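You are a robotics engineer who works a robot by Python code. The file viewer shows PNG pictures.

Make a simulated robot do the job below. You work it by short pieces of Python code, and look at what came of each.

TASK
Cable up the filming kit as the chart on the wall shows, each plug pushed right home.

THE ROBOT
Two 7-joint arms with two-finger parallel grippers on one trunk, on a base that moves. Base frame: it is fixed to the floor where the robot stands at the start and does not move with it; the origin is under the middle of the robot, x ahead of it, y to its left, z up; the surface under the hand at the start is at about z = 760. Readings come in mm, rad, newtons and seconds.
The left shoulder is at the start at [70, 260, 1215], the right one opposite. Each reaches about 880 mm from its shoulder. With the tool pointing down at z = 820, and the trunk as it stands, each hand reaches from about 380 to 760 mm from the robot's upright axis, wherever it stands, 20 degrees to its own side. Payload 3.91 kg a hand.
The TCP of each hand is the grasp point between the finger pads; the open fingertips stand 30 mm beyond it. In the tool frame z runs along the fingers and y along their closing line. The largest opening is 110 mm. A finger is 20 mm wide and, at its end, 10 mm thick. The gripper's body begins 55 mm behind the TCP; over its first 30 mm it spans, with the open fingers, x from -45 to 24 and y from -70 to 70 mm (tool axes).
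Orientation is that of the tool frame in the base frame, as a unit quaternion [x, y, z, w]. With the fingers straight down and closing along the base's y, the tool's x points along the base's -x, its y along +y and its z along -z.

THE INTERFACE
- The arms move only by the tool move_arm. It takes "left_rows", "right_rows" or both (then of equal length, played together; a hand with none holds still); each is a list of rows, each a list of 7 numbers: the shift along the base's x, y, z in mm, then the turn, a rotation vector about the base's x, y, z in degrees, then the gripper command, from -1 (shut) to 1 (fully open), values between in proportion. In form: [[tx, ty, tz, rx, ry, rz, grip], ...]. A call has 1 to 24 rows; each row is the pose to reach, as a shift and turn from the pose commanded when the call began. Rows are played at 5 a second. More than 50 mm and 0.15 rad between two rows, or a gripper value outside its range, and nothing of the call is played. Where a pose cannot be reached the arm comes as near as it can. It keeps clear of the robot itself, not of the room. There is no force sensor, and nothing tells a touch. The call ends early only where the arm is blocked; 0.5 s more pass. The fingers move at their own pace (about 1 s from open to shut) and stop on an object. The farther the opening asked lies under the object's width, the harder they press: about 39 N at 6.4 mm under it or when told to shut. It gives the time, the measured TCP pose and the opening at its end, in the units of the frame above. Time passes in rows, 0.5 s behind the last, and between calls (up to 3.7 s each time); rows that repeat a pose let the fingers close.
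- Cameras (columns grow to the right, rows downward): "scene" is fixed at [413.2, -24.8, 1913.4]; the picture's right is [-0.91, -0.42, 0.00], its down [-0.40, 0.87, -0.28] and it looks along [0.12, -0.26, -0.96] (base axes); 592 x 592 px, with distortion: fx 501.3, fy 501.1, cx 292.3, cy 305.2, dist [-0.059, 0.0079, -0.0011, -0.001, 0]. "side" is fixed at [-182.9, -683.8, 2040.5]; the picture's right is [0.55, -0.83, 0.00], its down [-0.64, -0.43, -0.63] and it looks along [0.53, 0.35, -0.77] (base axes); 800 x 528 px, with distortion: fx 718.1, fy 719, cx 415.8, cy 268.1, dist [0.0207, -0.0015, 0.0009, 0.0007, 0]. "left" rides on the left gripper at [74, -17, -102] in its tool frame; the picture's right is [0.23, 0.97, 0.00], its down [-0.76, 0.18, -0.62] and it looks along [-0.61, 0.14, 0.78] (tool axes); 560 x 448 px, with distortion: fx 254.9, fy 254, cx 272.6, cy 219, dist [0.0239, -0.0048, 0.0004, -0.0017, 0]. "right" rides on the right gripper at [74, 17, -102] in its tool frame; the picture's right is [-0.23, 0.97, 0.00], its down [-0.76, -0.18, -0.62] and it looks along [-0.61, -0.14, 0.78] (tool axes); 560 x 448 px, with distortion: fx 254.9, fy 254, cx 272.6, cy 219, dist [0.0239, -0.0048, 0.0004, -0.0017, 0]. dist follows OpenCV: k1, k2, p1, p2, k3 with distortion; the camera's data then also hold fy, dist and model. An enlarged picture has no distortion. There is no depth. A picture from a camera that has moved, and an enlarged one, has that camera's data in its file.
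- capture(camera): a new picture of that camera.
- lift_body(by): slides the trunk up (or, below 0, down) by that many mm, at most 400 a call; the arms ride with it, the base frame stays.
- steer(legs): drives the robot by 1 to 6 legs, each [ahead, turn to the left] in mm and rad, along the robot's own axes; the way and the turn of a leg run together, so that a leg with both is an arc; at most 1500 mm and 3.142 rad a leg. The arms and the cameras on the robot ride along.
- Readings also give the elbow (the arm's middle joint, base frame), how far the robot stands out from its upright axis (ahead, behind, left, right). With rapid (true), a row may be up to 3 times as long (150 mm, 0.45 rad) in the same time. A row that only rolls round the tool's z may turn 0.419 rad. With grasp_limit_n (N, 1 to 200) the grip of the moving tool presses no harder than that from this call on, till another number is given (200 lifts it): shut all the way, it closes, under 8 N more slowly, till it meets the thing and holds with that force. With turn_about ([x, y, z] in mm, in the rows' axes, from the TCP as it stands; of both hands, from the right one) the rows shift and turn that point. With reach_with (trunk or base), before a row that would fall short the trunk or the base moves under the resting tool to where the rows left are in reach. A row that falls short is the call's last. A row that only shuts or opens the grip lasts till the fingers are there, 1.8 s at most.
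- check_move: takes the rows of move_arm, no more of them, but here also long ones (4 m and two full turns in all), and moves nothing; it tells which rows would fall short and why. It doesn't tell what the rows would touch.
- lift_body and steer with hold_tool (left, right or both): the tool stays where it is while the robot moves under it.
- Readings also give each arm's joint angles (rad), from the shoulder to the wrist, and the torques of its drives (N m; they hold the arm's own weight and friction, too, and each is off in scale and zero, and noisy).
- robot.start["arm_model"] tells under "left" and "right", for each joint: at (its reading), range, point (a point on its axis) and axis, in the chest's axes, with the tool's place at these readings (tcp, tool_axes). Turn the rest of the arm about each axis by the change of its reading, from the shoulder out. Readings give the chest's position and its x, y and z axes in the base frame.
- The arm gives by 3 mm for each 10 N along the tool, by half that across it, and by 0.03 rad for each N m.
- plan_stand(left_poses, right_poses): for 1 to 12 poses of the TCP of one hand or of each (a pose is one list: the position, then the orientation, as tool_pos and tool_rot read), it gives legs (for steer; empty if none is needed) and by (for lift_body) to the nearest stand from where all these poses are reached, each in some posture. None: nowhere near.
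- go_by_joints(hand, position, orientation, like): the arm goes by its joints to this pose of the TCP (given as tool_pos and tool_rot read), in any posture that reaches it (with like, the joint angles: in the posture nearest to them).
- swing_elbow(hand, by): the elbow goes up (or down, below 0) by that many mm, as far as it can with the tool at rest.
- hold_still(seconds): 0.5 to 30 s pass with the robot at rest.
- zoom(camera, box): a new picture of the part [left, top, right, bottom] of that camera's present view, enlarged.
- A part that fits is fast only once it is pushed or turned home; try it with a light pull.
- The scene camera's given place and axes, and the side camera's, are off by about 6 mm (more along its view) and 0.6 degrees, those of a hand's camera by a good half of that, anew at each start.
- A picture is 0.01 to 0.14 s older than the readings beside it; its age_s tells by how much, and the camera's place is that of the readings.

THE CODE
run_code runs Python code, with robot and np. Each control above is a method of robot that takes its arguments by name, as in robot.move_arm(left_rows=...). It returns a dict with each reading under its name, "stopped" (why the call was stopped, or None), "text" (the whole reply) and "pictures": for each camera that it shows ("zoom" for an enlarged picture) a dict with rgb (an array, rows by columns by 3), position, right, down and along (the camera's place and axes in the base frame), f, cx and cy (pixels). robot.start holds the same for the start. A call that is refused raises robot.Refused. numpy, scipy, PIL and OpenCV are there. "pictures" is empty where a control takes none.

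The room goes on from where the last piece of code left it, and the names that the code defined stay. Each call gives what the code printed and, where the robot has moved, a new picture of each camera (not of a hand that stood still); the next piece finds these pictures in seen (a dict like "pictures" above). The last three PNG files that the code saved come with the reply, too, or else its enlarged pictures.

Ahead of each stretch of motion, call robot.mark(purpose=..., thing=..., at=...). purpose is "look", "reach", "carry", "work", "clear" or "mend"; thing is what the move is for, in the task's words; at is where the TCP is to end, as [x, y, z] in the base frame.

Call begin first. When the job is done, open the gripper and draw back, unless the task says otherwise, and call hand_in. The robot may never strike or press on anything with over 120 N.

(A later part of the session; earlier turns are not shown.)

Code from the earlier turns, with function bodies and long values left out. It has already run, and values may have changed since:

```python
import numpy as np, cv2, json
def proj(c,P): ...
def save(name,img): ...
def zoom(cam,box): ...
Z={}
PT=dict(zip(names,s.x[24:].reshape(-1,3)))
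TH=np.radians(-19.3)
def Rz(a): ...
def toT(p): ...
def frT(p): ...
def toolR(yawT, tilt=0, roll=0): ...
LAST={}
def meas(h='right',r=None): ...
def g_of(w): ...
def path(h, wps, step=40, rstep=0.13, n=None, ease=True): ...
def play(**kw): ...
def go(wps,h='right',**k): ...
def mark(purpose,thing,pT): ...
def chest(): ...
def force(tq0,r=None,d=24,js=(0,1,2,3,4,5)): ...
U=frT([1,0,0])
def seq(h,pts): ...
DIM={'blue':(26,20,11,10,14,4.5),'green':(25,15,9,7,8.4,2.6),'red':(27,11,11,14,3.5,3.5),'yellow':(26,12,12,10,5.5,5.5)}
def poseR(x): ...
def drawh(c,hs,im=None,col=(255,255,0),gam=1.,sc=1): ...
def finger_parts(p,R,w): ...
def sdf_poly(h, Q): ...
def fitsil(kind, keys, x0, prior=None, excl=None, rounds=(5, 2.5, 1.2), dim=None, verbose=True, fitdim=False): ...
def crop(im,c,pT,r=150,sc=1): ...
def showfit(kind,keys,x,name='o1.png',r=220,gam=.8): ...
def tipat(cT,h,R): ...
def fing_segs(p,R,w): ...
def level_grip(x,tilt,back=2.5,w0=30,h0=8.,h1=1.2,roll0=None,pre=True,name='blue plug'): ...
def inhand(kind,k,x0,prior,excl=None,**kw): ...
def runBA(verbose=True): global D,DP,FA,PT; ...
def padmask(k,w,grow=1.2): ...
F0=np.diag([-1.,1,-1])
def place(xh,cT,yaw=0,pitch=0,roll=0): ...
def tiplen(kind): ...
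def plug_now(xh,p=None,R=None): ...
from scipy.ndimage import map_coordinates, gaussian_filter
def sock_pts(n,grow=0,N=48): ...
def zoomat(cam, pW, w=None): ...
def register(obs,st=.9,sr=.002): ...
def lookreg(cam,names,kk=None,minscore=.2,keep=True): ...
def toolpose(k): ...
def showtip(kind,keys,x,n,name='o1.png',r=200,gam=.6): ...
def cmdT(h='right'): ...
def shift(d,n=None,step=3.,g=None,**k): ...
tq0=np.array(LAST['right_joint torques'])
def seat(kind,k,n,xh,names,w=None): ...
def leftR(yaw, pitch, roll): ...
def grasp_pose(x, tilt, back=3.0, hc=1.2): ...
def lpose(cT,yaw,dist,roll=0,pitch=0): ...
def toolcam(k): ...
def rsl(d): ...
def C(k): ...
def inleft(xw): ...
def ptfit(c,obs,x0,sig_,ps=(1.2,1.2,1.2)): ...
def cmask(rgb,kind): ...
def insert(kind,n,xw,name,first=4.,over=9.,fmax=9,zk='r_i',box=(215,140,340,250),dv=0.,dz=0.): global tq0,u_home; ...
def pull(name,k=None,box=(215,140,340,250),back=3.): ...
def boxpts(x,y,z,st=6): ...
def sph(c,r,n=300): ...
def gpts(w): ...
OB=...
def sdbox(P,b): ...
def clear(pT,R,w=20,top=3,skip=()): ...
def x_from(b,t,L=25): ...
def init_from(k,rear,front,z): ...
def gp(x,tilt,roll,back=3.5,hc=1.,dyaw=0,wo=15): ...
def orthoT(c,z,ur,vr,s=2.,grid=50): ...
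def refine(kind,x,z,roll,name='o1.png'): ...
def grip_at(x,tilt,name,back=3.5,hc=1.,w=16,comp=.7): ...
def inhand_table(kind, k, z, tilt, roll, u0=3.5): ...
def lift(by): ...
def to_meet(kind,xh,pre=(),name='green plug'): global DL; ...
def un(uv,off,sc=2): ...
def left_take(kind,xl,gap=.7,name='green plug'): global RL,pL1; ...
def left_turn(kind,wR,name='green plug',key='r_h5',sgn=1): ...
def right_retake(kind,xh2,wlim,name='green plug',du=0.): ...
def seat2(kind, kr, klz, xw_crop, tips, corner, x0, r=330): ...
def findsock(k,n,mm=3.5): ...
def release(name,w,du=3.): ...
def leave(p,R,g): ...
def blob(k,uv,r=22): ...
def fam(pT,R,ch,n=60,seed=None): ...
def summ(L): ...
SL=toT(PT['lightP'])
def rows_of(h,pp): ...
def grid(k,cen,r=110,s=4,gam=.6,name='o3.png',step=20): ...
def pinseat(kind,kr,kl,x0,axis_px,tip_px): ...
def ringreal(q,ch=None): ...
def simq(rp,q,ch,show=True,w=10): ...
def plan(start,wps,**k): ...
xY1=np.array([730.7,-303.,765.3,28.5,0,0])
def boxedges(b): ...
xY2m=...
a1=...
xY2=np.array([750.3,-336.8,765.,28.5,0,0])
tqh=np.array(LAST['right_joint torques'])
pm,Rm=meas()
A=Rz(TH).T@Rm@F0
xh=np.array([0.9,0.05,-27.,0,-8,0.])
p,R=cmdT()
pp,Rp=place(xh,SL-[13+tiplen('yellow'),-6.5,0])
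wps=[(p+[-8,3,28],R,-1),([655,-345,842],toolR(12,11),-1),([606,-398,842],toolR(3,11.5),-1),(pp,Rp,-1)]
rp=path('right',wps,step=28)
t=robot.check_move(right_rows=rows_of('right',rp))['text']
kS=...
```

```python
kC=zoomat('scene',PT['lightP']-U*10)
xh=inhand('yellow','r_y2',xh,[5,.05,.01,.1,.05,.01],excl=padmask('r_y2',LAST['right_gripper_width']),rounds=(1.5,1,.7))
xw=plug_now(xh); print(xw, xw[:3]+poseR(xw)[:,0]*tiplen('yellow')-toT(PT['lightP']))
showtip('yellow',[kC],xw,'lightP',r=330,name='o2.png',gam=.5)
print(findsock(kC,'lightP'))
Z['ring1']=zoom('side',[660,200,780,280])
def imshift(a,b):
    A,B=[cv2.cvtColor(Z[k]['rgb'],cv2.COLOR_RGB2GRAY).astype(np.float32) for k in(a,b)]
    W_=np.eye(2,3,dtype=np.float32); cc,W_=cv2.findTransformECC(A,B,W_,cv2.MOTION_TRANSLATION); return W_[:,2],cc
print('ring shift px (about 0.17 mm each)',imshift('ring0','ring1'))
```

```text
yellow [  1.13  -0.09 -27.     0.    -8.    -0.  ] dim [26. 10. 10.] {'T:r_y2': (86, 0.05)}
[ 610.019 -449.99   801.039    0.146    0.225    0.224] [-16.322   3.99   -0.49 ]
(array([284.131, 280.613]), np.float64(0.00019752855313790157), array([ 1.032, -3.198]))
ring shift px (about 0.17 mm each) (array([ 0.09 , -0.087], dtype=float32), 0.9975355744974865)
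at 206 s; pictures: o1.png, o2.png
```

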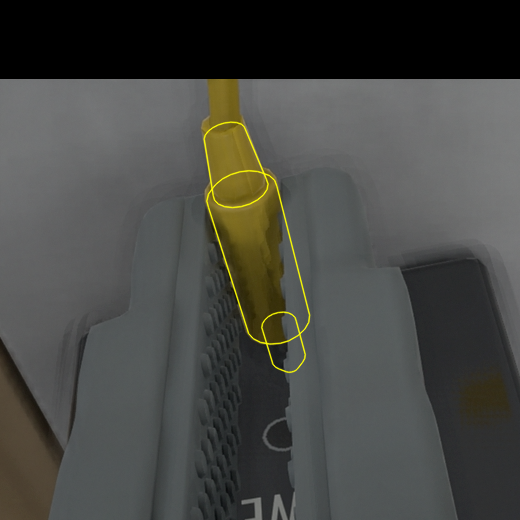

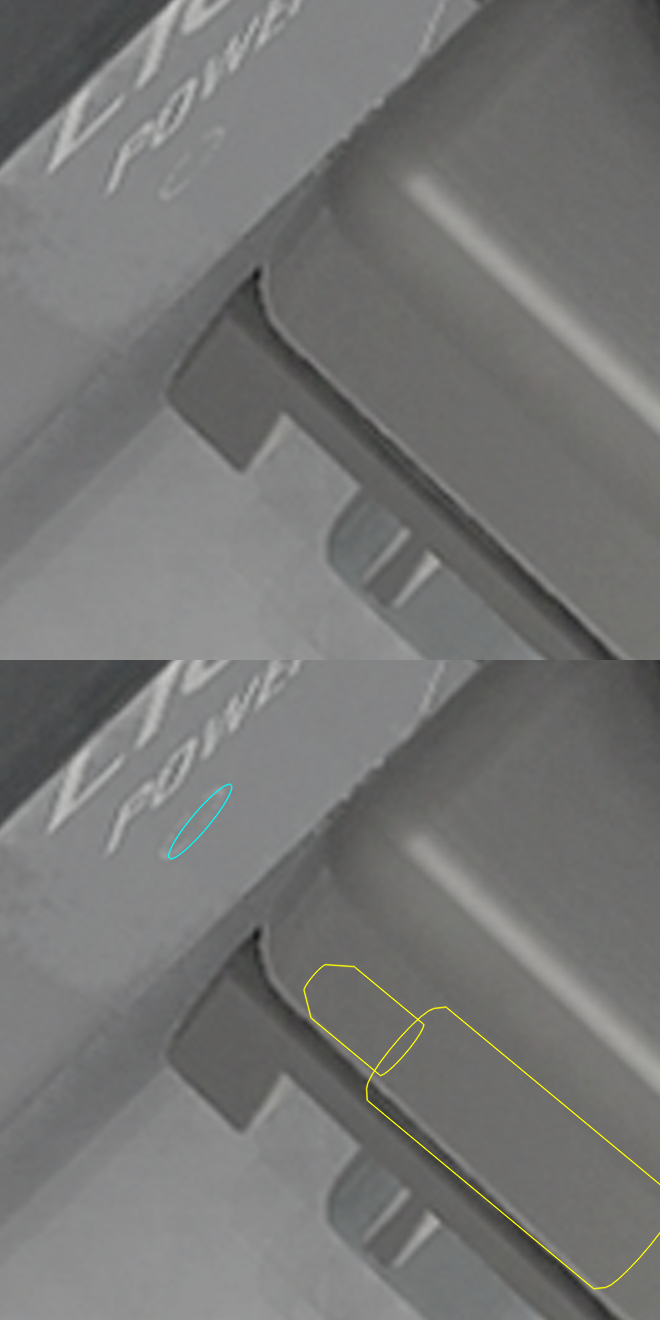

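```python
def facetex(k,n,vr,zr,s=8):
    S=toT(PT[n]); vv,zz=np.meshgrid(np.arange(vr[0],vr[1],1/s),np.arange(zr[0],zr[1],1/s))
    P=frT(np.c_[np.full(vv.size,S[0]),S[1]+vv.ravel(),S[2]+zz.ravel()]); uv=proj(C(k),P); g=Z[k]['rgb'].astype(np.float32).mean(2)
    return map_coordinates(g,[uv[:,1],uv[:,0]],order=1,cval=0).reshape(vv.shape).astype(np.float32)
Z['r_y2m']=zoom('right',[230,180,335,264])
p,R=cmdT(); mark('work','yellow plug',[631,-454,828.3])
play(right=seq('right',[(p+[2,-2.5,.2],R,-1),(p+[5.5,-5,.4],R,-1),(p+[9,-5.8,.4],R,-1)]))
Z['r_y3']=zoom('right',[215,140,340,250]); Z['r_y3m']=zoom('right',[230,180,335,264])
xw=plug_now(xh); print(xw, xw[:3]+poseR(xw)[:,0]*tiplen('yellow')-toT(PT['lightP'])); print(ringreal(np.array(LAST['right_joint angles']))[0])
A,B=[facetex(k,'lightP',(-14,8),(-8,26),s=16) for k in('r_y2m','r_y3m')]
im=np.hstack([A,B]); im=np.clip((im/160)**.7*255,0,255).astype(np.uint8); im=np.dstack([im]*3).copy()
for o in(0,A.shape[1]): cv2.circle(im,(o+14*16,8*16),int(3.9*16),(0,255,255),1)
save('o2.png',im); showtip('yellow',['r_y3'],xw,'lightP',r=230)
```

```text
right t 206.5 T [ 615.6 -453.6  827.2] err [-2.1 -0.3 -1.4] [ 0.21 -0.11  0.03] w 9.1 q [ 0.6   1.51 -1.61  1.38 -0.44  0.04  2.11] elb [ 442. -469. 1286.] tq [6.2, 19.46, 2.88, -1.47, 0.28, -0.06, 0.05]
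[ 620.552 -453.609  800.629    0.032    0.11     0.213] [-5.789  0.327 -0.945]
[61. 31. 27. 38. 35. 39.]
at 207 s; pictures: scene, right, side, o2.png, o1.png
```

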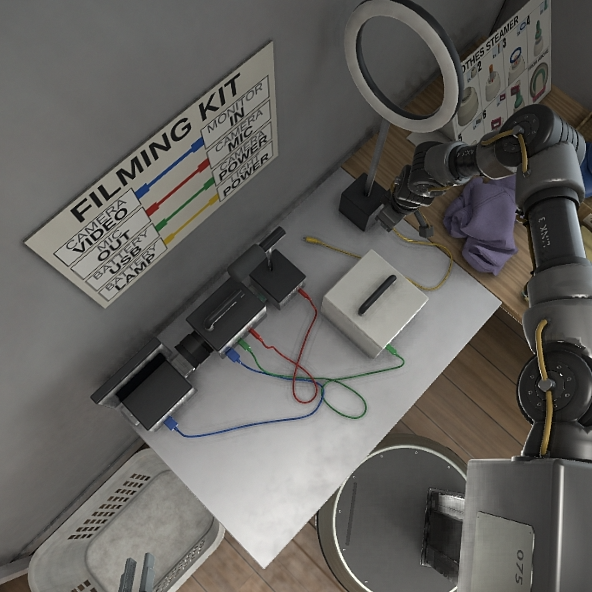

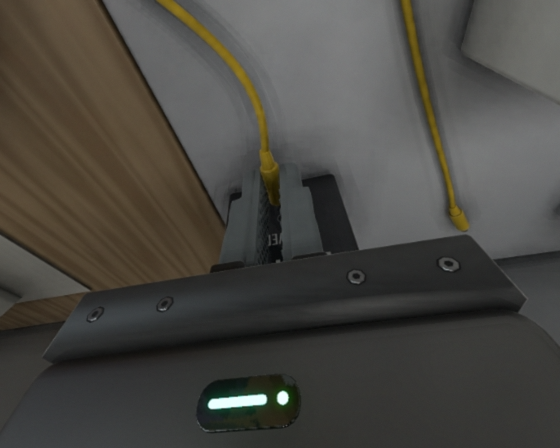

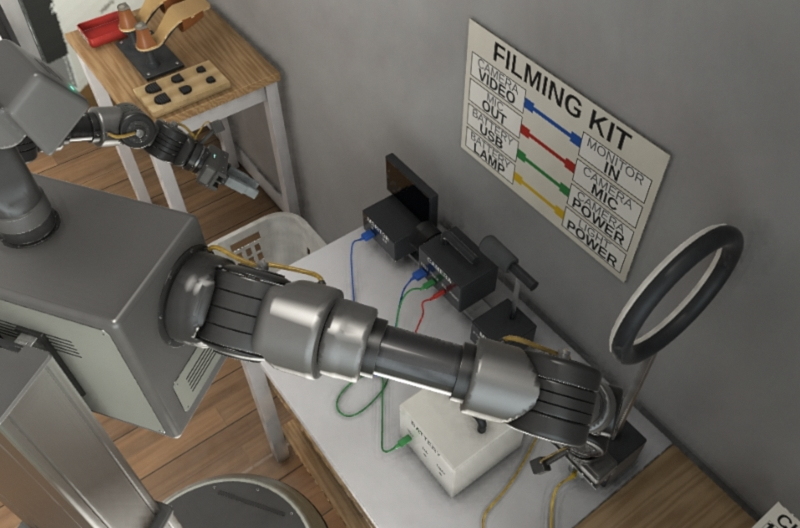

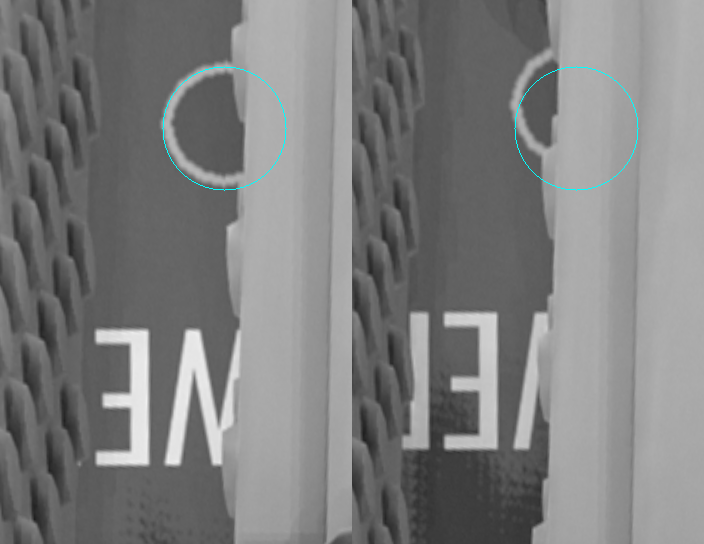

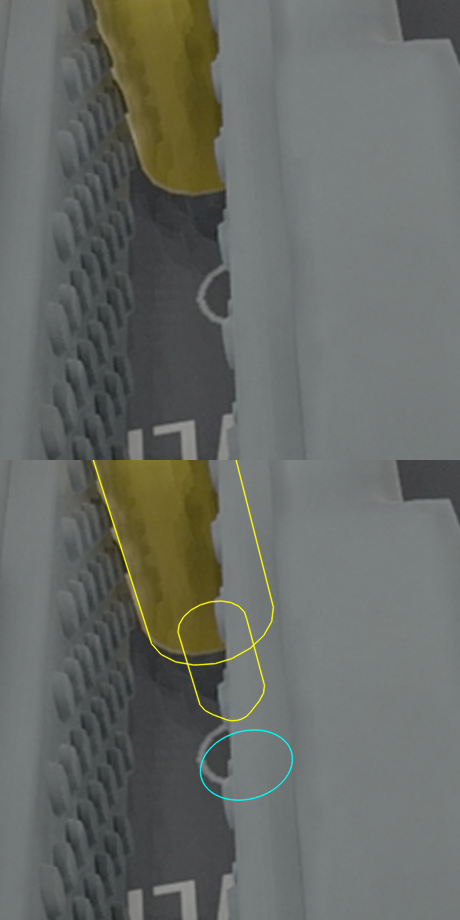

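```python
tp,Rt=toolpose('r_y3'); print(toT(tp),toT(meas()[0]))
S=toT(PT['lightP']); uv=proj(C('r_y3'),frT(S+[0,-.2,-1.15]))[0]
register([('r_y3','lightP',uv)])
xw=plug_now(xh,*toolpose('r_y3')); print(xw, xw[:3]+poseR(xw)[:,0]*tiplen('yellow')-S)
showtip('yellow',['r_y3'],xw,'lightP',r=230)
```

```text
[ 614.8   -453.688  826.693] [ 615.625 -453.62   827.2  ]
right reg [ 0.23  0.68 -0.01] [ 0.6 -0.2 -0. ] res [0.  0.1]
[ 620.296 -453.561  800.688    0.076    0.144    0.207] [-6.045  0.392 -0.872]
at 207 s; pictures: o1.png
```

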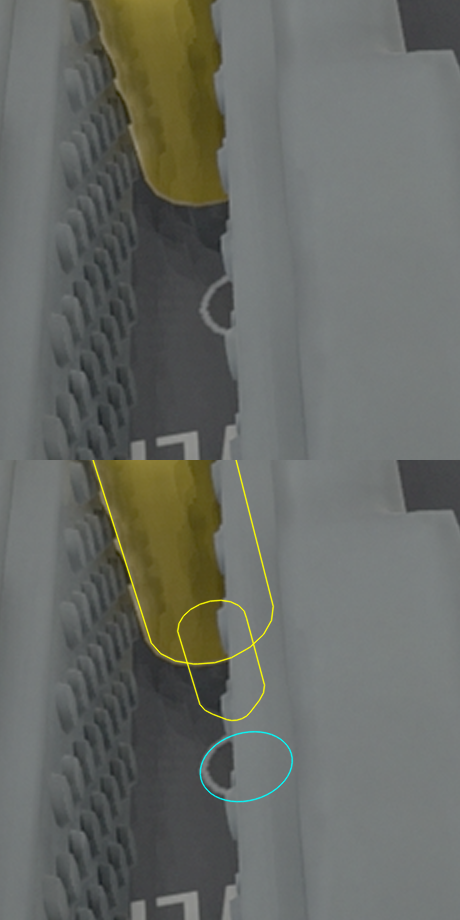

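```python
ok=insert('yellow','lightP',xw,'yellow plug',first=4.,over=6.,zk='r_y4',dz=-.25,dv=.1)
Z['ring2']=zoom('side',[660,200,780,280]); print('ring shift',imshift('ring0','ring2'), ringreal(np.array(LAST['right_joint angles']))[0])
k='r_y4b' if ok else 'r_y4a'
xw=plug_now(xh,*toolpose(k)); showtip('yellow',[k],xw,'lightP',r=260,gam=.5)
```

```text
right t 207.6 T [ 624.5 -454.1  826.5] err [-3.  -0.6 -2.8] [ 0.09 -0.12  0.16] w 9.1 q [ 0.62  1.49 -1.6   1.34 -0.47  0.06  2.1 ] elb [ 443. -465. 1278.] tq [7.8, 19.45, 3.86, -1.93, 0.62, 0.05, 0.05]
F [0.7 0.8 2.4] depth by reading 2.8
right t 209.0 T [ 632.9 -454.6  825.4] err [-6.3 -1.  -3.9] [0.31 0.61 0.28] w 9.1 q [ 0.63  1.47 -1.59  1.28 -0.51  0.1   2.07] elb [ 448. -460. 1272.] tq [11.66, 22.35, 6.6, -4.3, 2.3, -1.33, 0.07]
F [ 8.5 -1.5  4.7] short of home by reading -1.7
ring shift (array([ 0.086, -0.087], dtype=float32), 0.9977724620489571) [54. 18. 14. 25. 13. 18.]
at 209 s; pictures: scene, right, side, o1.png
```

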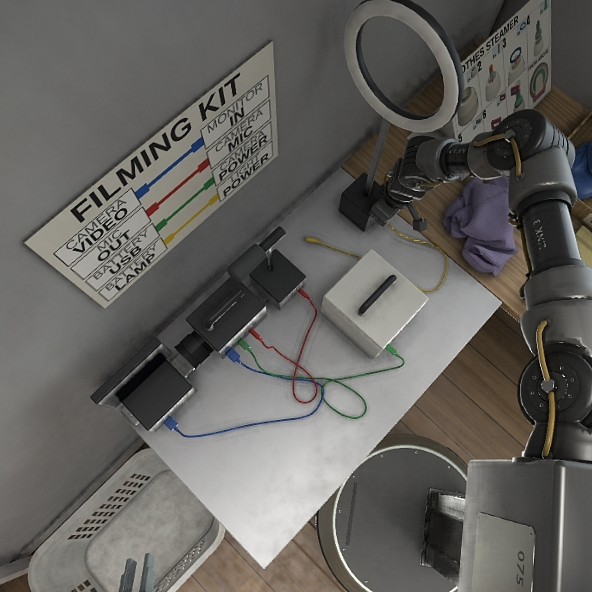

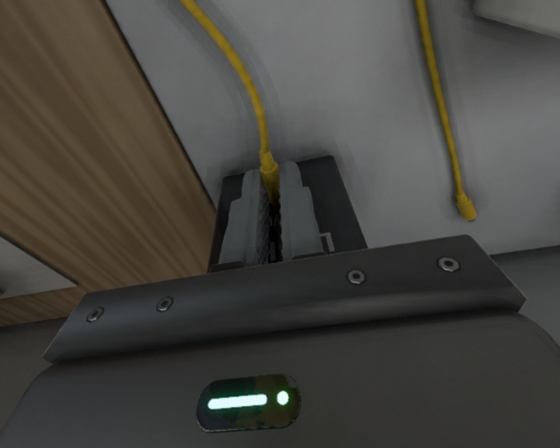

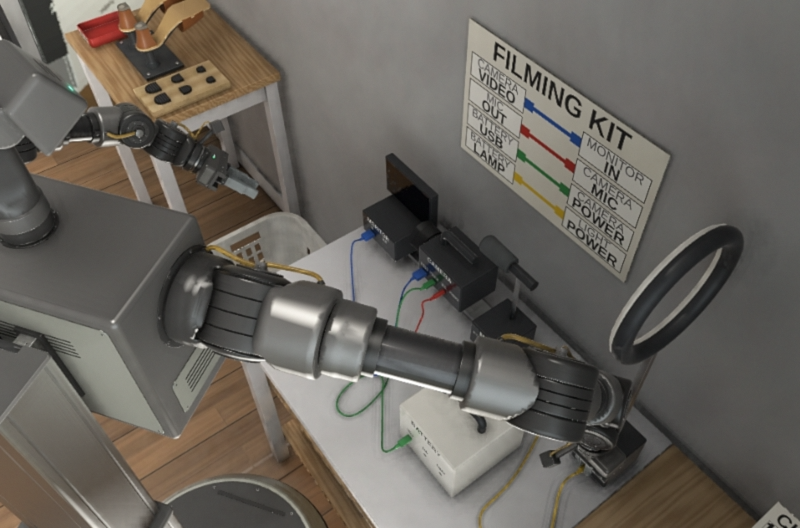

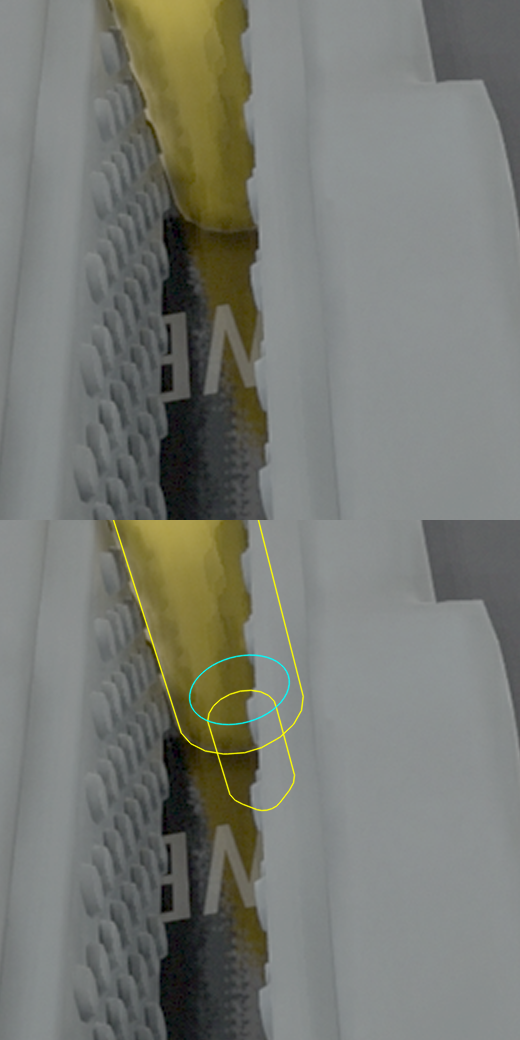

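```python
p,R=cmdT(); mark('work','yellow plug',toT(meas()[0]))
play(right=seq('right',[(p+[1.6,-.3,-1.2],R,-1),(p+[3.2,-.5,-2.],R,-1)]))
print('F',force(tq0)); Z['r_y5']=zoom('right',[230,150,335,234]); Z['ring3']=zoom('side',[660,200,780,280]); print('ring shift',imshift('ring0','ring3'))
def showface(keys,n,name='o2.png'):
    ims=[]
    for k in keys:
        A=facetex(k,n,(-14,8),(-8,26),s=16); ims.append(np.clip((A/np.percentile(A,99))**.6*255,0,255).astype(np.uint8))
    im=np.dstack([np.hstack(ims)]*3).copy()
    for z in range(-8,26,2): cv2.line(im,(0,(z+8)*16),(12,(z+8)*16),(255,0,0),1); cv2.putText(im,str(z),(14,(z+8)*16+4),0,.4,(255,255,0))
    save(name,im)
showface(['r_y2m','r_y4b','r_y5'],'lightP')
```

```text
right t 209.8 T [ 633.  -454.6  825.4] err [-9.4 -0.6 -1.9] [0.47 0.99 0.43] w 9.1 q [ 0.63  1.47 -1.59  1.27 -0.51  0.11  2.07] elb [ 448. -457. 1271.] tq [12.96, 22.13, 7.36, -6.3, 3.06, -1.92, 0.07]
F [12.7 -3.1  2.3]
ring shift (array([ 0.082, -0.082], dtype=float32), 0.9977909866305253)
at 210 s; pictures: scene, side, o2.png
```

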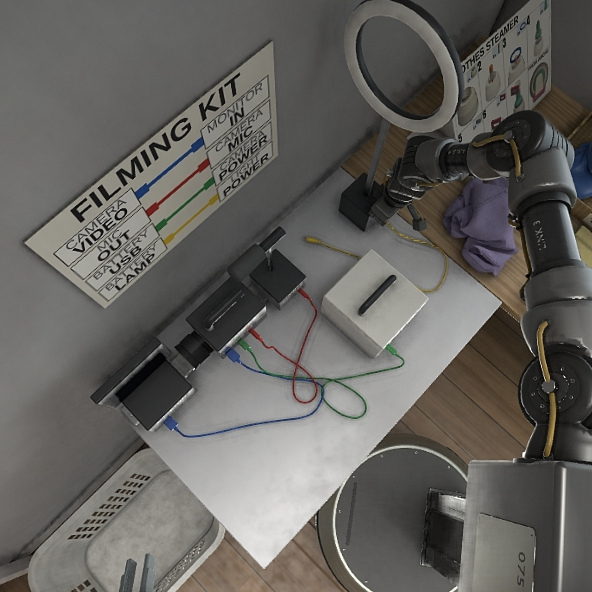

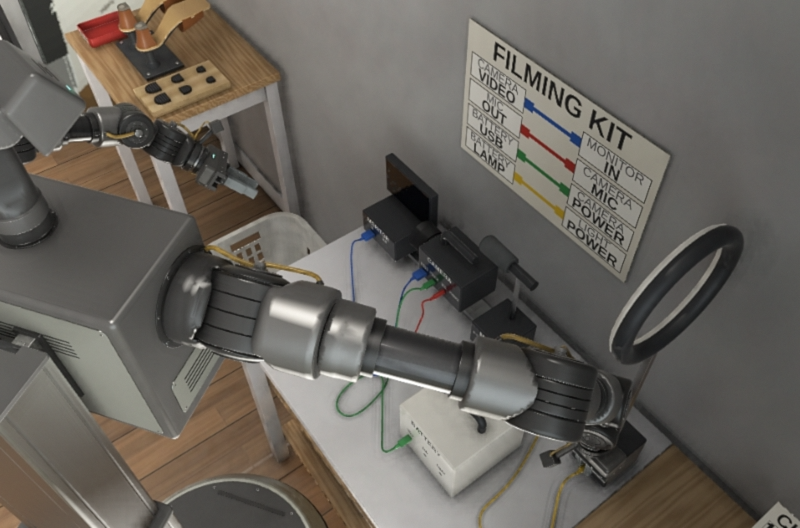

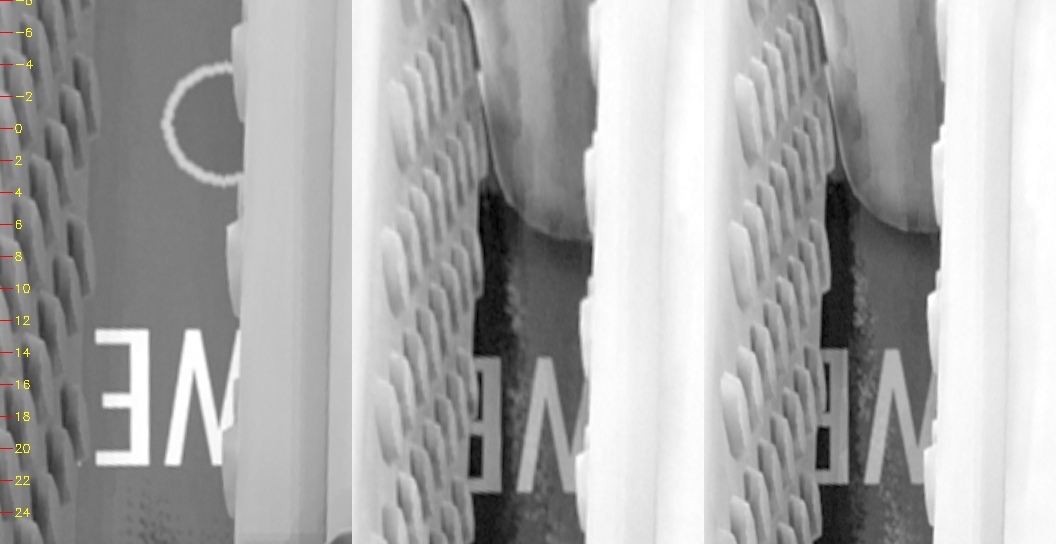

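```python
pull('yellow plug','r_y6',box=(230,150,335,234),back=3.8)
showface(['r_y5','r_y6'],'lightP'); Z['ring4']=zoom('side',[660,200,780,280]); print('ring shift',imshift('ring0','ring4'))
ky=zoomat('scene',frT(xY1[:3])); xY1=fitsil('yellow',[ky],np.r_[xY1[:2],765,28.5,0,0],prior=[5,5,.01,10,.05,.01],rounds=(6,4,2,1)); showfit('yellow',[ky],xY1)
```

```text
right t 210.7 T [ 633.2 -454.6  825.8] err [ 4.  -0.5 -1.5] [ 0.58 -0.98  0.28] w 9.1 q [ 0.61  1.49 -1.59  1.32 -0.45  0.07  2.09] elb [ 446. -465. 1277.] tq [1.98, 18.99, -0.57, -0.06, -1.57, 0.69, 0.11]
F [-7.2 -0.4 -1.1] moved back by reading -0.2
ring shift (array([ 0.079, -0.085], dtype=float32), 0.9977299386275967)
yellow [ 730.83 -303.4   765.     28.43    0.      0.  ] dim [26. 10. 10.] {'sc_a114': (174, 0.14)}
at 211 s; pictures: scene, side, o2.png, o1.png
```

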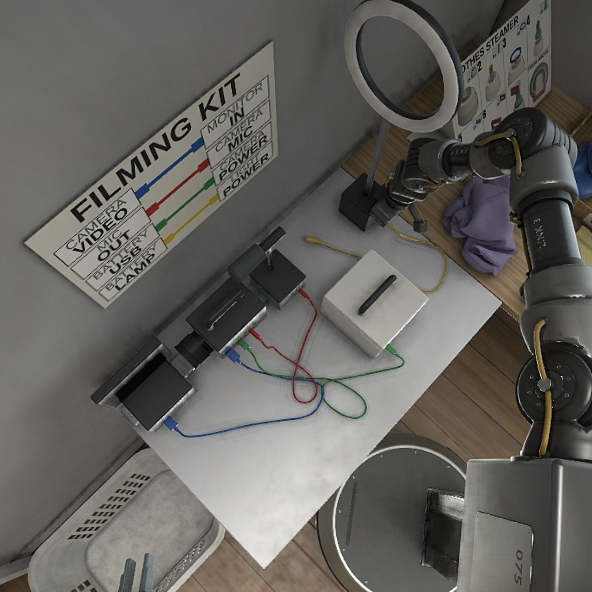

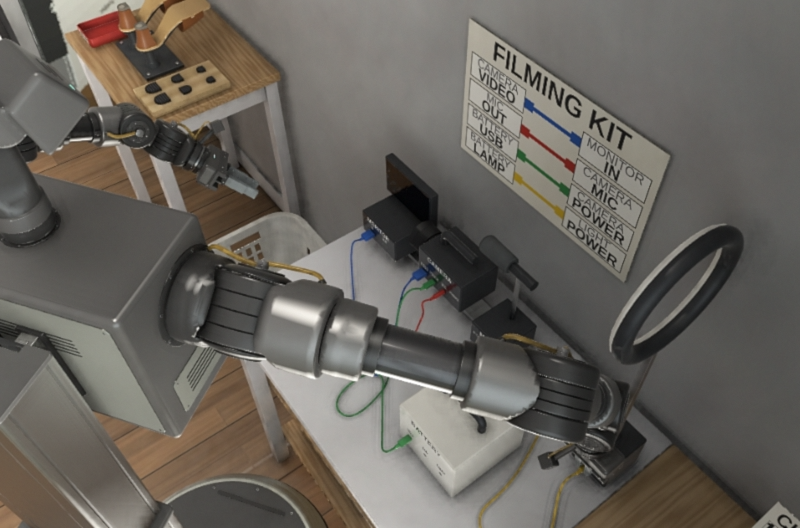

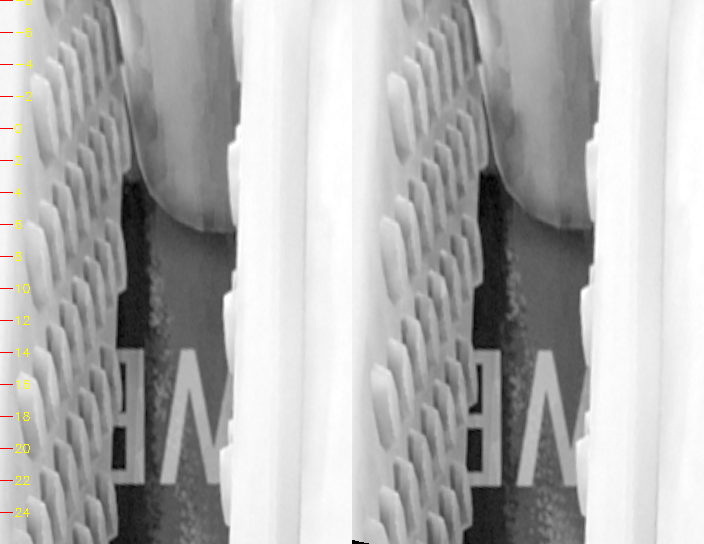

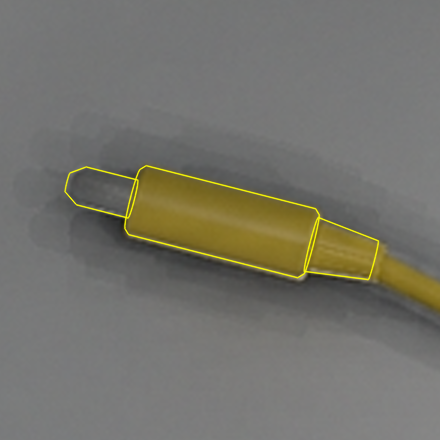

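```python
OB['plugLIGHT']=((614,650),(-460,-449),(794,806))
p,R=cmdT(); p=p+[3.6,-.4,-1]; g=g_of(17)
pg,Rg=grasp_pose(xY1+[.6,.9,0,0,0,0],6,back=2.5,hc=1.); phov=toT(frT(pg)-Rg[:,2]*22)
rel=seq('right',[(p,R,g)]*3+[(p+[-5,0,6],toolR(0,9),g),(p+[-16,0,16],toolR(0,10.5),g)])
wps=[([604,-410,843],toolR(3,11.5),g),([655,-345,842],toolR(15,10.5),g_of(19)),(phov+[-12,-4,10],Rg,g_of(19)),(phov,Rg,g_of(19))]
rp=rel+plan((p+[-16,0,16],toolR(0,10.5),g),wps,step=30)
q=simq(rp,LAST['right_joint angles'],chest(),w=18)[-1]
t=robot.check_move(right_rows=rows_of('right',rp))['text']; print(t)
xhy=np.array([1.5,0,-26.6,0,-6,0.]); pp,Rp=place(xhy,toT(PT['batLAMP'])-[9+tiplen('yellow'),0,0]); ph,Rh=place(xhy,toT(PT['batLAMP'])-[13,0,0])
w2=[(pg+[-8,-2,32],Rg,-1),([640,-350,845],toolR(18,10),-1),([570,-412,850],toolR(10,8),-1),([420,-412,848],toolR(10,6),-1),([372,-362,842],toolR(6,6),-1),(pp,Rp,-1)]
print('to LAMP'); rp2=plan((pg,Rg,-1),w2,step=36); simq(rp2+[(frT(ph),Rh,-1)],q,chest())
print([np.round(plug_now(xhy,p_,R_)[:3]+poseR(plug_now(xhy,p_,R_))[:,0]*tiplen('yellow')).tolist() for p_,R_,_ in rp2])
```

```text
[ 633. -454.  826.] m 0.81 ring [52. 19. 17. 27. 15. 19.] elb [ 448. -462. 1274.] [(2.1, 'finger', 'light')]
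[ 633. -454.  826.] m 0.81 ring [52. 19. 17. 27. 15. 19.] elb [ 448. -462. 1274.] [(2.1, 'finger', 'light')]
[ 633. -454.  826.] m 0.81 ring [52. 19. 17. 27. 15. 19.] elb [ 448. -462. 1274.] [(2.1, 'finger', 'light')]
[ 628. -454.  832.] m 0.86 ring [58. 22. 17. 28. 24. 25.] elb [ 444. -468. 1283.] [(3.5, 'finger', 'plugLIGHT')]
[ 617. -454.  842.] m 0.88 ring [69. 28. 20. 30. 39. 39.] elb [ 436. -476. 1297.] [(6.2, 'finger', 'plugLIGHT')]
[ 613. -442.  842.] m 0.88 ring [70. 29. 20. 32. 46. 44.] elb [ 436. -476. 1298.] [(5.9, 'finger', 'plugLIGHT')]
[ 606. -416.  843.] m 0.88 ring [70. 33. 23. 39. 63. 57.] elb [ 436. -476. 1299.] [(16.5, 'finger', 'plugLIGHT')]
[ 617. -394.  843.] m 0.92 ring [62. 27. 19. 37. 63. 56.] elb [ 442. -470. 1291.] [(14.1, 'rail', 'battery')]
[ 633. -372.  842.] m 0.91 ring [51. 22. 18. 38. 62. 55.] elb [ 451. -461. 1280.] [(13.7, 'finger', 'light')]
[ 650. -351.  842.] m 0.84 ring [40. 20. 23. 44. 66. 61.] elb [ 461. -450. 1269.] [(22.4, 'rail', 'battery')]
[ 671. -336.  837.] m 0.76 ring [28. 20. 33. 54. 64. 65.] elb [ 474. -433. 1254.] [(34.0, 'cam', 'battery')]
[ 693. -322.  830.] m 0.68 ring [20. 26. 45. 68. 63. 70.] elb [ 490. -410. 1237.] [(30.3, 'cam', 'battery')]
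[ 715. -309.  822.] m 0.60 ring [24. 40. 59. 82. 71. 81.] elb [ 507. -382. 1222.] [(29.9, 'cam', 'battery')]
[ 725. -306.  814.] m 0.51 ring [31. 49. 65. 88. 74. 85.] elb [ 513. -368. 1213.] [(31.0, 'cam', 'battery')]
every row is in reach
to LAMP
[ 722. -306.  809.] m 0.51 ring [32. 50. 64. 88. 74. 85.] elb [ 512. -367. 1210.] [(26.7, 'cam', 'battery')]
[ 702. -316.  828.] m 0.65 ring [20. 30. 50. 73. 66. 74.] elb [ 497. -400. 1231.] [(30.1, 'cam', 'battery')]
[ 671. -333.  837.] m 0.73 ring [27. 20. 34. 55. 63. 66.] elb [ 476. -431. 1251.] [(35.2, 'cam', 'battery')]
[ 641. -349.  845.] m 0.84 ring [44. 21. 23. 43. 70. 66.] elb [ 458. -454. 1272.] [(17.9, 'rail', 'battery')]
[ 615. -372.  847.] m 0.90 ring [58. 25. 18. 38. 70. 66.] elb [ 445. -467. 1288.] [(12.1, 'finger', 'battery')]
[ 588. -396.  849.] m 0.87 ring [72. 33. 22. 40. 77. 76.] elb [ 435. -477. 1303.] [(22.6, 'rail', 'battery')]
[ 559. -412.  850.] m 0.81 ring [84. 48. 36. 52. 95. 97.] elb [ 426. -484. 1317.] [(31.3, 'rail', 'battery')]
[ 524. -412.  849.] m 0.71 ring [ 92.  70.  60.  76. 115. 125.] elb [ 420. -489. 1326.] [(31.0, 'rail', 'battery')]
[ 488. -412.  849.] m 0.63 ring [ 98.  90.  87. 101. 137. 149.] elb [ 415. -492. 1333.] [(30.6, 'rail', 'battery')]
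[ 453. -412.  848.] m 0.56 ring [102. 109. 114. 128. 161. 174.] elb [ 412. -494. 1337.] [(30.3, 'rail', 'battery')]
[ 418. -410.  848.] m 0.49 ring [102. 124. 143. 155. 186. 200.] elb [ 411. -494. 1337.] [(28.9, 'rail', 'battery')]
[ 394. -385.  845.] m 0.41 ring [ 95. 126. 165. 177. 213. 226.] elb [ 414. -492. 1324.] [(24.2, 'finger', 'battery')]
[ 373. -359.  841.] m 0.34 ring [ 86. 121. 187. 199. 239. 251.] elb [ 419. -489. 1306.] [(30.2, 'box', 'battery')]
[ 378. -324.  835.] m 0.31 ring [ 73. 109. 189. 201. 254. 263.] elb [ 427. -480. 1284.] [(22.9, 'box', 'battery')]
[ 380. -307.  831.] m 0.30 ring [ 66. 101. 192. 204. 263. 270.] elb [ 433. -474. 1272.] [(19.4, 'box', 'battery')]
[ 399. -307.  831.] m 0.33 ring [ 65.  99. 177. 190. 251. 256.] elb [ 434. -474. 1275.] [(3.2, 'finger', 'battery')]
[[746.0, -293.0, 783.0], [726.0, -304.0, 803.0], [697.0, -322.0, 811.0], [668.0, -340.0, 820.0], [642.0, -365.0, 822.0], [616.0, -390.0, 824.0], [586.0, -407.0, 824.0], [551.0, -407.0, 824.0], [515.0, -407.0, 823.0], [480.0, -407.0, 822.0], [445.0, -406.0, 822.0], [421.0, -381.0, 818.0], [399.0, -356.0, 815.0], [404.0, -323.0, 808.0], [407.0, -307.0, 805.0]]
at 211 s; pictures: scene, side
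```

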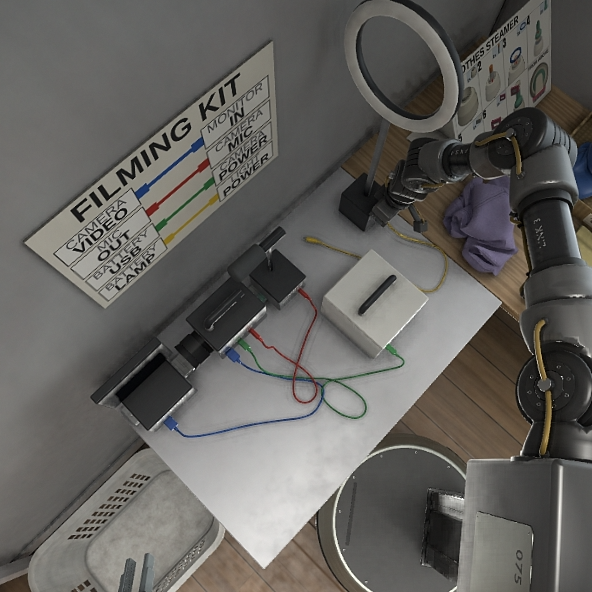

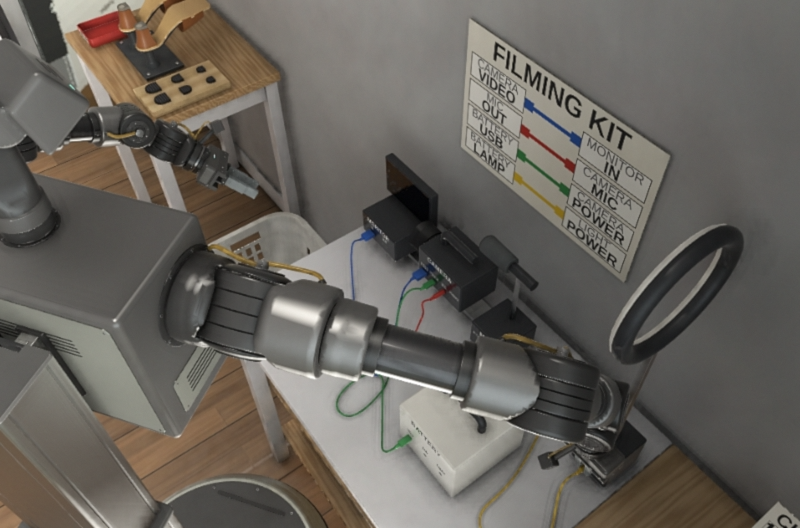

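```python
mark('clear','yellow plug',p+[-24,0,21])
rel=seq('right',[(p,R,g)]*3+[(p+[-5,0,6],toolR(0,9),g),(p+[-16,0,17],toolR(0,10.5),g),(p+[-24,2,21],toolR(0,11.5),g)])
play(right=rel)
wps=[([606,-405,845],toolR(3,11.5),g),([652,-345,842],toolR(15,10.5),g_of(19)),(phov+[-12,-4,10],Rg,g_of(19)),(phov,Rg,g_of(19))]
rp=path('right',wps,step=30); qs=simq(rp,LAST['right_joint angles'],chest(),w=18,show=False); print(min(ringreal(q)[0].min() for q in qs),min(clear(toT(p_),R_,18,top=1)[0] for p_,R_,g_ in rp))
if min(ringreal(q)[0].min() for q in qs)>12:
    mark('reach','yellow plug',phov); play(right=rp)
    xY1m=refine('yellow',xY1,765.,0)
    Z['ring5']=zoom('side',[660,200,780,280]); print('ring shift',imshift('ring0','ring5'))
    kS=zoomat('side',PT['lightP']); save('o2.png',drawh(C(kS),[],gam=.6))
```

```text
right t 212.4 T [ 606.  -452.   845.4] err [-2.8  0.5 -1.9] [0.19 0.01 0.22] w 16.9 q [ 0.57  1.58 -1.61  1.5  -0.36 -0.03  2.13] elb [ 428. -480. 1304.] tq [4.63, 20.7, 2.58, -1.12, 0.36, 0.07, 0.09]
18.0 (11.0, 'finger', 'plugLIGHT')
right t 215.0 T [ 722.5 -307.8  808.6] err [-2.2 -1.7 -5.2] [ 0.28 -0.11 -0.04] w 19.1 q [ 0.92  1.14 -1.58  1.01 -0.8   0.09  1.58] elb [ 513. -366. 1215.] tq [13.88, 13.64, 3.86, -0.89, 0.31, 0.02, 0.08]
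yellow [ 731.62 -302.62  765.01   28.41    0.01   -0.  ] dim [26. 10. 10.] {'r_a115': (199, 0.08)}
ring shift (array([-0.023,  0.027], dtype=float32), 0.9996614910259437)
at 215 s; pictures: scene, right, side, o1.png, o2.png
```

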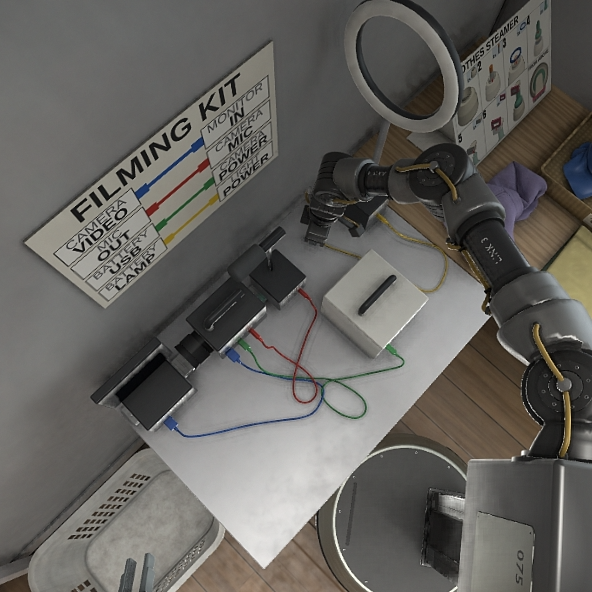

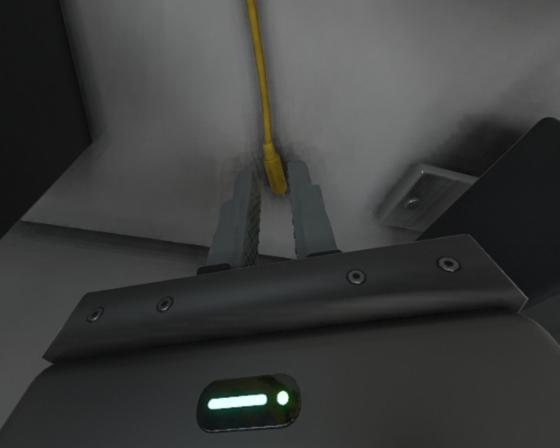

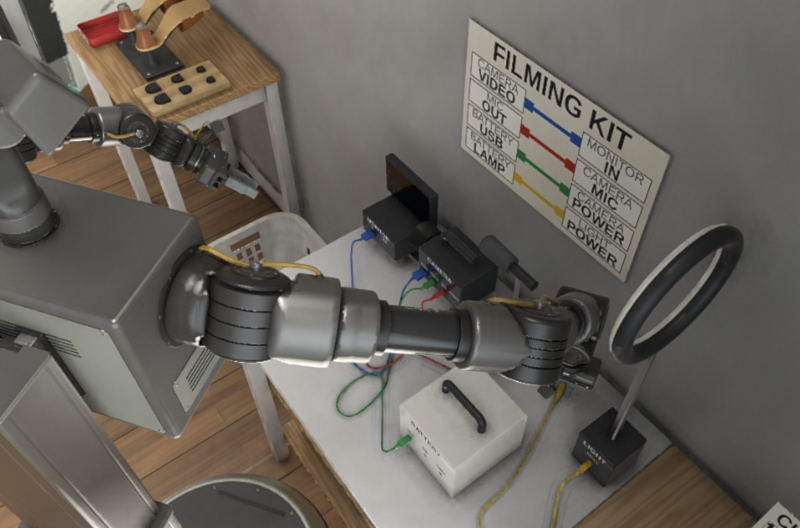

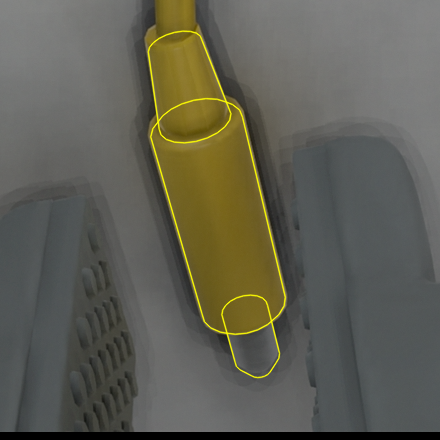

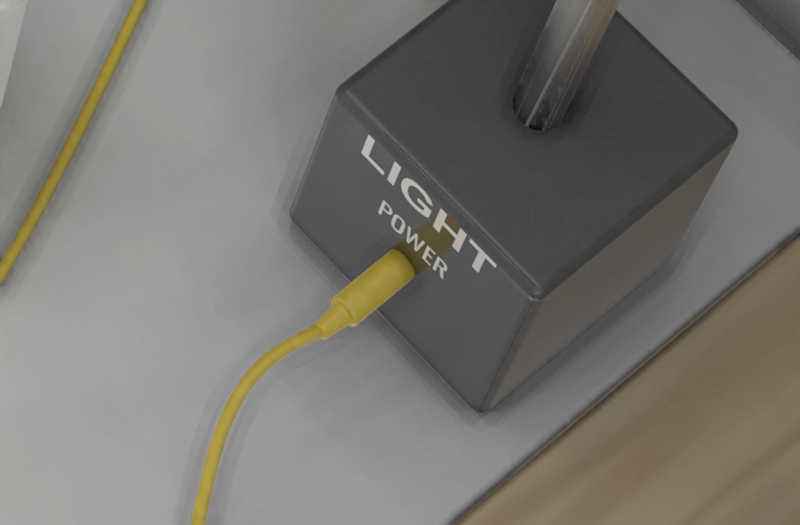

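```python
print(chest()); print(LAST['text'][:1500])
r=robot.capture(camera='right'); print({k:v for k,v in r.items() if k not in('pictures','text')})
print(toT(toolpose('r_a115')[0]))
```

```text
(array([  -0.4,    0.2, 1328.1]), array([[ 0.966, -0.26 ,  0.   ],
       [ 0.26 ,  0.966,  0.   ],
       [-0.001,  0.   ,  1.   ]]))
time_s: 215.0
left_tool_pos: [583.2, 278.8, 914.1]
left_tool_rot: [0.844, -0.305, 0.336, 0.286]
left_gripper_width: 30.0
left_joint angles: [1.131, 0.51, -1.6, 1.155, -0.489, 0.36, -1.883]
left_joint torques: [23.46, 2.24, 7.96, 1.6, 1.23, 0.56, 0.0]
left_elbow: [263.6, 502.1, 1179.2]
right_tool_pos: [580.2, -529.3, 808.6]
right_tool_rot: [-0.079, 0.995, 0.006, 0.054]
right_gripper_width: 19.1
right_joint angles: [0.918, 1.145, -1.585, 1.014, -0.799, 0.091, 1.585]
right_joint torques: [13.88, 13.64, 3.86, -0.89, 0.31, 0.02, 0.08]
right_elbow: [362.7, -515.0, 1215.4]
right joints allow a turn about the tool's z of: [1.571, -4.887]
trunk travel left (down, up): [-836.0, 104.0]
robot x, y, heading: [2.5, -0.1, 0.262]
stands out: [687.0, 284.0, 488.0, 719.0]
chest position: [-0.4, 0.2, 1328.1]
chest axes: [[0.9657, 0.2596, -0.0005], [-0.2596, 0.9657, 0.0], [0.0004, 0.0001, 1.0]]
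{'stopped': None, 'taken': ''}
[ 723.175 -307.677  810.666]
at 215 s; pictures: none, as the robot has not moved
```

```python
for k,x in(('r_a108',xY2m),('r_a109',a1),('r_a115',xY1m)):
    x0=np.r_[x[:2],765,x[3],0,0]
    b=fitsil('yellow',[k],x0,prior=[20,20,.01,10,.05,.01],rounds=(1.5,.8),fitdim=True)
    b=fitsil('yellow',[k],x0,prior=[50,50,50,10,.05,.01],rounds=(1.5,.8,.8),dim=(26.5,10.1,10.1,9.5,5.5,5.5)); print('   pose z',toT(toolpose(k)[0])[2],'cmd',cmdT()[0])
```

```text
yellow [ 750.93 -336.55  765.     28.53   -0.      0.  ] dim [26.73 10.21 10.  ] {'r_a108': (195, 0.06)}
yellow [ 750.16 -336.71  766.1    28.48    0.      0.  ] dim [26.5 10.1 10.1] {'r_a108': (197, 0.06)}
   pose z 813.3771073734915 cmd [ 724.724 -306.13   813.76 ]
yellow [ 732.07 -301.54  765.     28.5    -0.     -0.  ] dim [26.73 10.2  10.  ] {'r_a109': (159, 0.05)}
yellow [ 731.55 -301.91  765.93   28.5    -0.     -0.  ] dim [26.5 10.1 10.1] {'r_a109': (161, 0.06)}
   pose z 813.3771073734915 cmd [ 724.724 -306.13   813.76 ]
yellow [ 731.31 -302.79  765.     28.43   -0.      0.  ] dim [26.62 10.16 10.  ] {'r_a115': (153, 0.05)}
yellow [ 731.11 -302.86  765.35   28.4    -0.      0.  ] dim [26.5 10.1 10.1] {'r_a115': (154, 0.06)}
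   pose z 810.6656978444043 cmd [ 724.724 -306.13   813.76 ]
at 215 s; pictures: none, as the robot has not moved
```

```python
xY1=np.array([731.3,-302.7,765.,28.4,0,0]); tqh=np.array(LAST['right_joint torques'])
e=(toT(toolpose('r_a115')[0])-cmdT()[0])*[1,1,0]*.7
pg,Rg=grasp_pose(xY1,6,back=3.,hc=.8); pg=pg-e+[0,0,1.1]; print(pg)
mark('reach','yellow plug',pg)
play(right=seq('right',[(toT(frT(pg)-Rg[:,2]*s),Rg,g_of(18)) for s in(13,5,1.2,0)]))
print('F',force(tqh)); kk=zoomat('right',frT(xY1[:3])); zt=(toT(toolpose(kk)[0])[2]+toT(meas()[0])[2])/2; print('z',zt)
dzc=-max(0,min(zt-791.6,2)) if zt>792.4 else 0
go([(pg+[0,0,dzc],Rg,-1)],n=1,grasp_limit_n=200)
print('F',force(tqh),LAST['right_gripper_width'])
Z['r_y7']=zoom('right',[222,135,322,225]); Z['T:r_y7']=Z['r_y7']
pm,Rm=toolpose('r_y7'); A=Rz(TH).T@Rm@F0; xh=np.r_[A.T@(xY1[:3]-toT(pm)),0,-6,0]; print(xh); xh[1]=0.05
showfit('yellow',['T:r_y7'],xh,r=260,gam=.6)
```

```text
[ 727.279 -304.378  792.781]
right t 216.9 T [ 725.  -304.4  791.4] err [-2.2  0.  -1.4] [ 0.39  0.2  -0.01] w 17.9 q [ 0.89  1.09 -1.59  0.92 -0.78  0.12  1.57] elb [ 516. -351. 1199.] tq [15.38, 13.18, 3.28, -1.16, 0.41, 0.1, 0.05]
F [0.1 0.3 1. ]
z 792.1122650466612
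right t 217.6 T [ 724.8 -304.9  791.3] err [-2.5 -0.5 -1.5] [ 0.39  0.2  -0.01] w 8.9 q [ 0.89  1.09 -1.59  0.92 -0.77  0.12  1.56] elb [ 514. -350. 1200.] tq [14.38, 13.69, 3.09, -1.15, 0.01, 0.11, 0.06]
F [-1.2 -0.3  1.3] 8.9
[  3.018  -0.097 -28.288   0.     -6.      0.   ]
at 218 s; pictures: scene, right, side, o1.png
```

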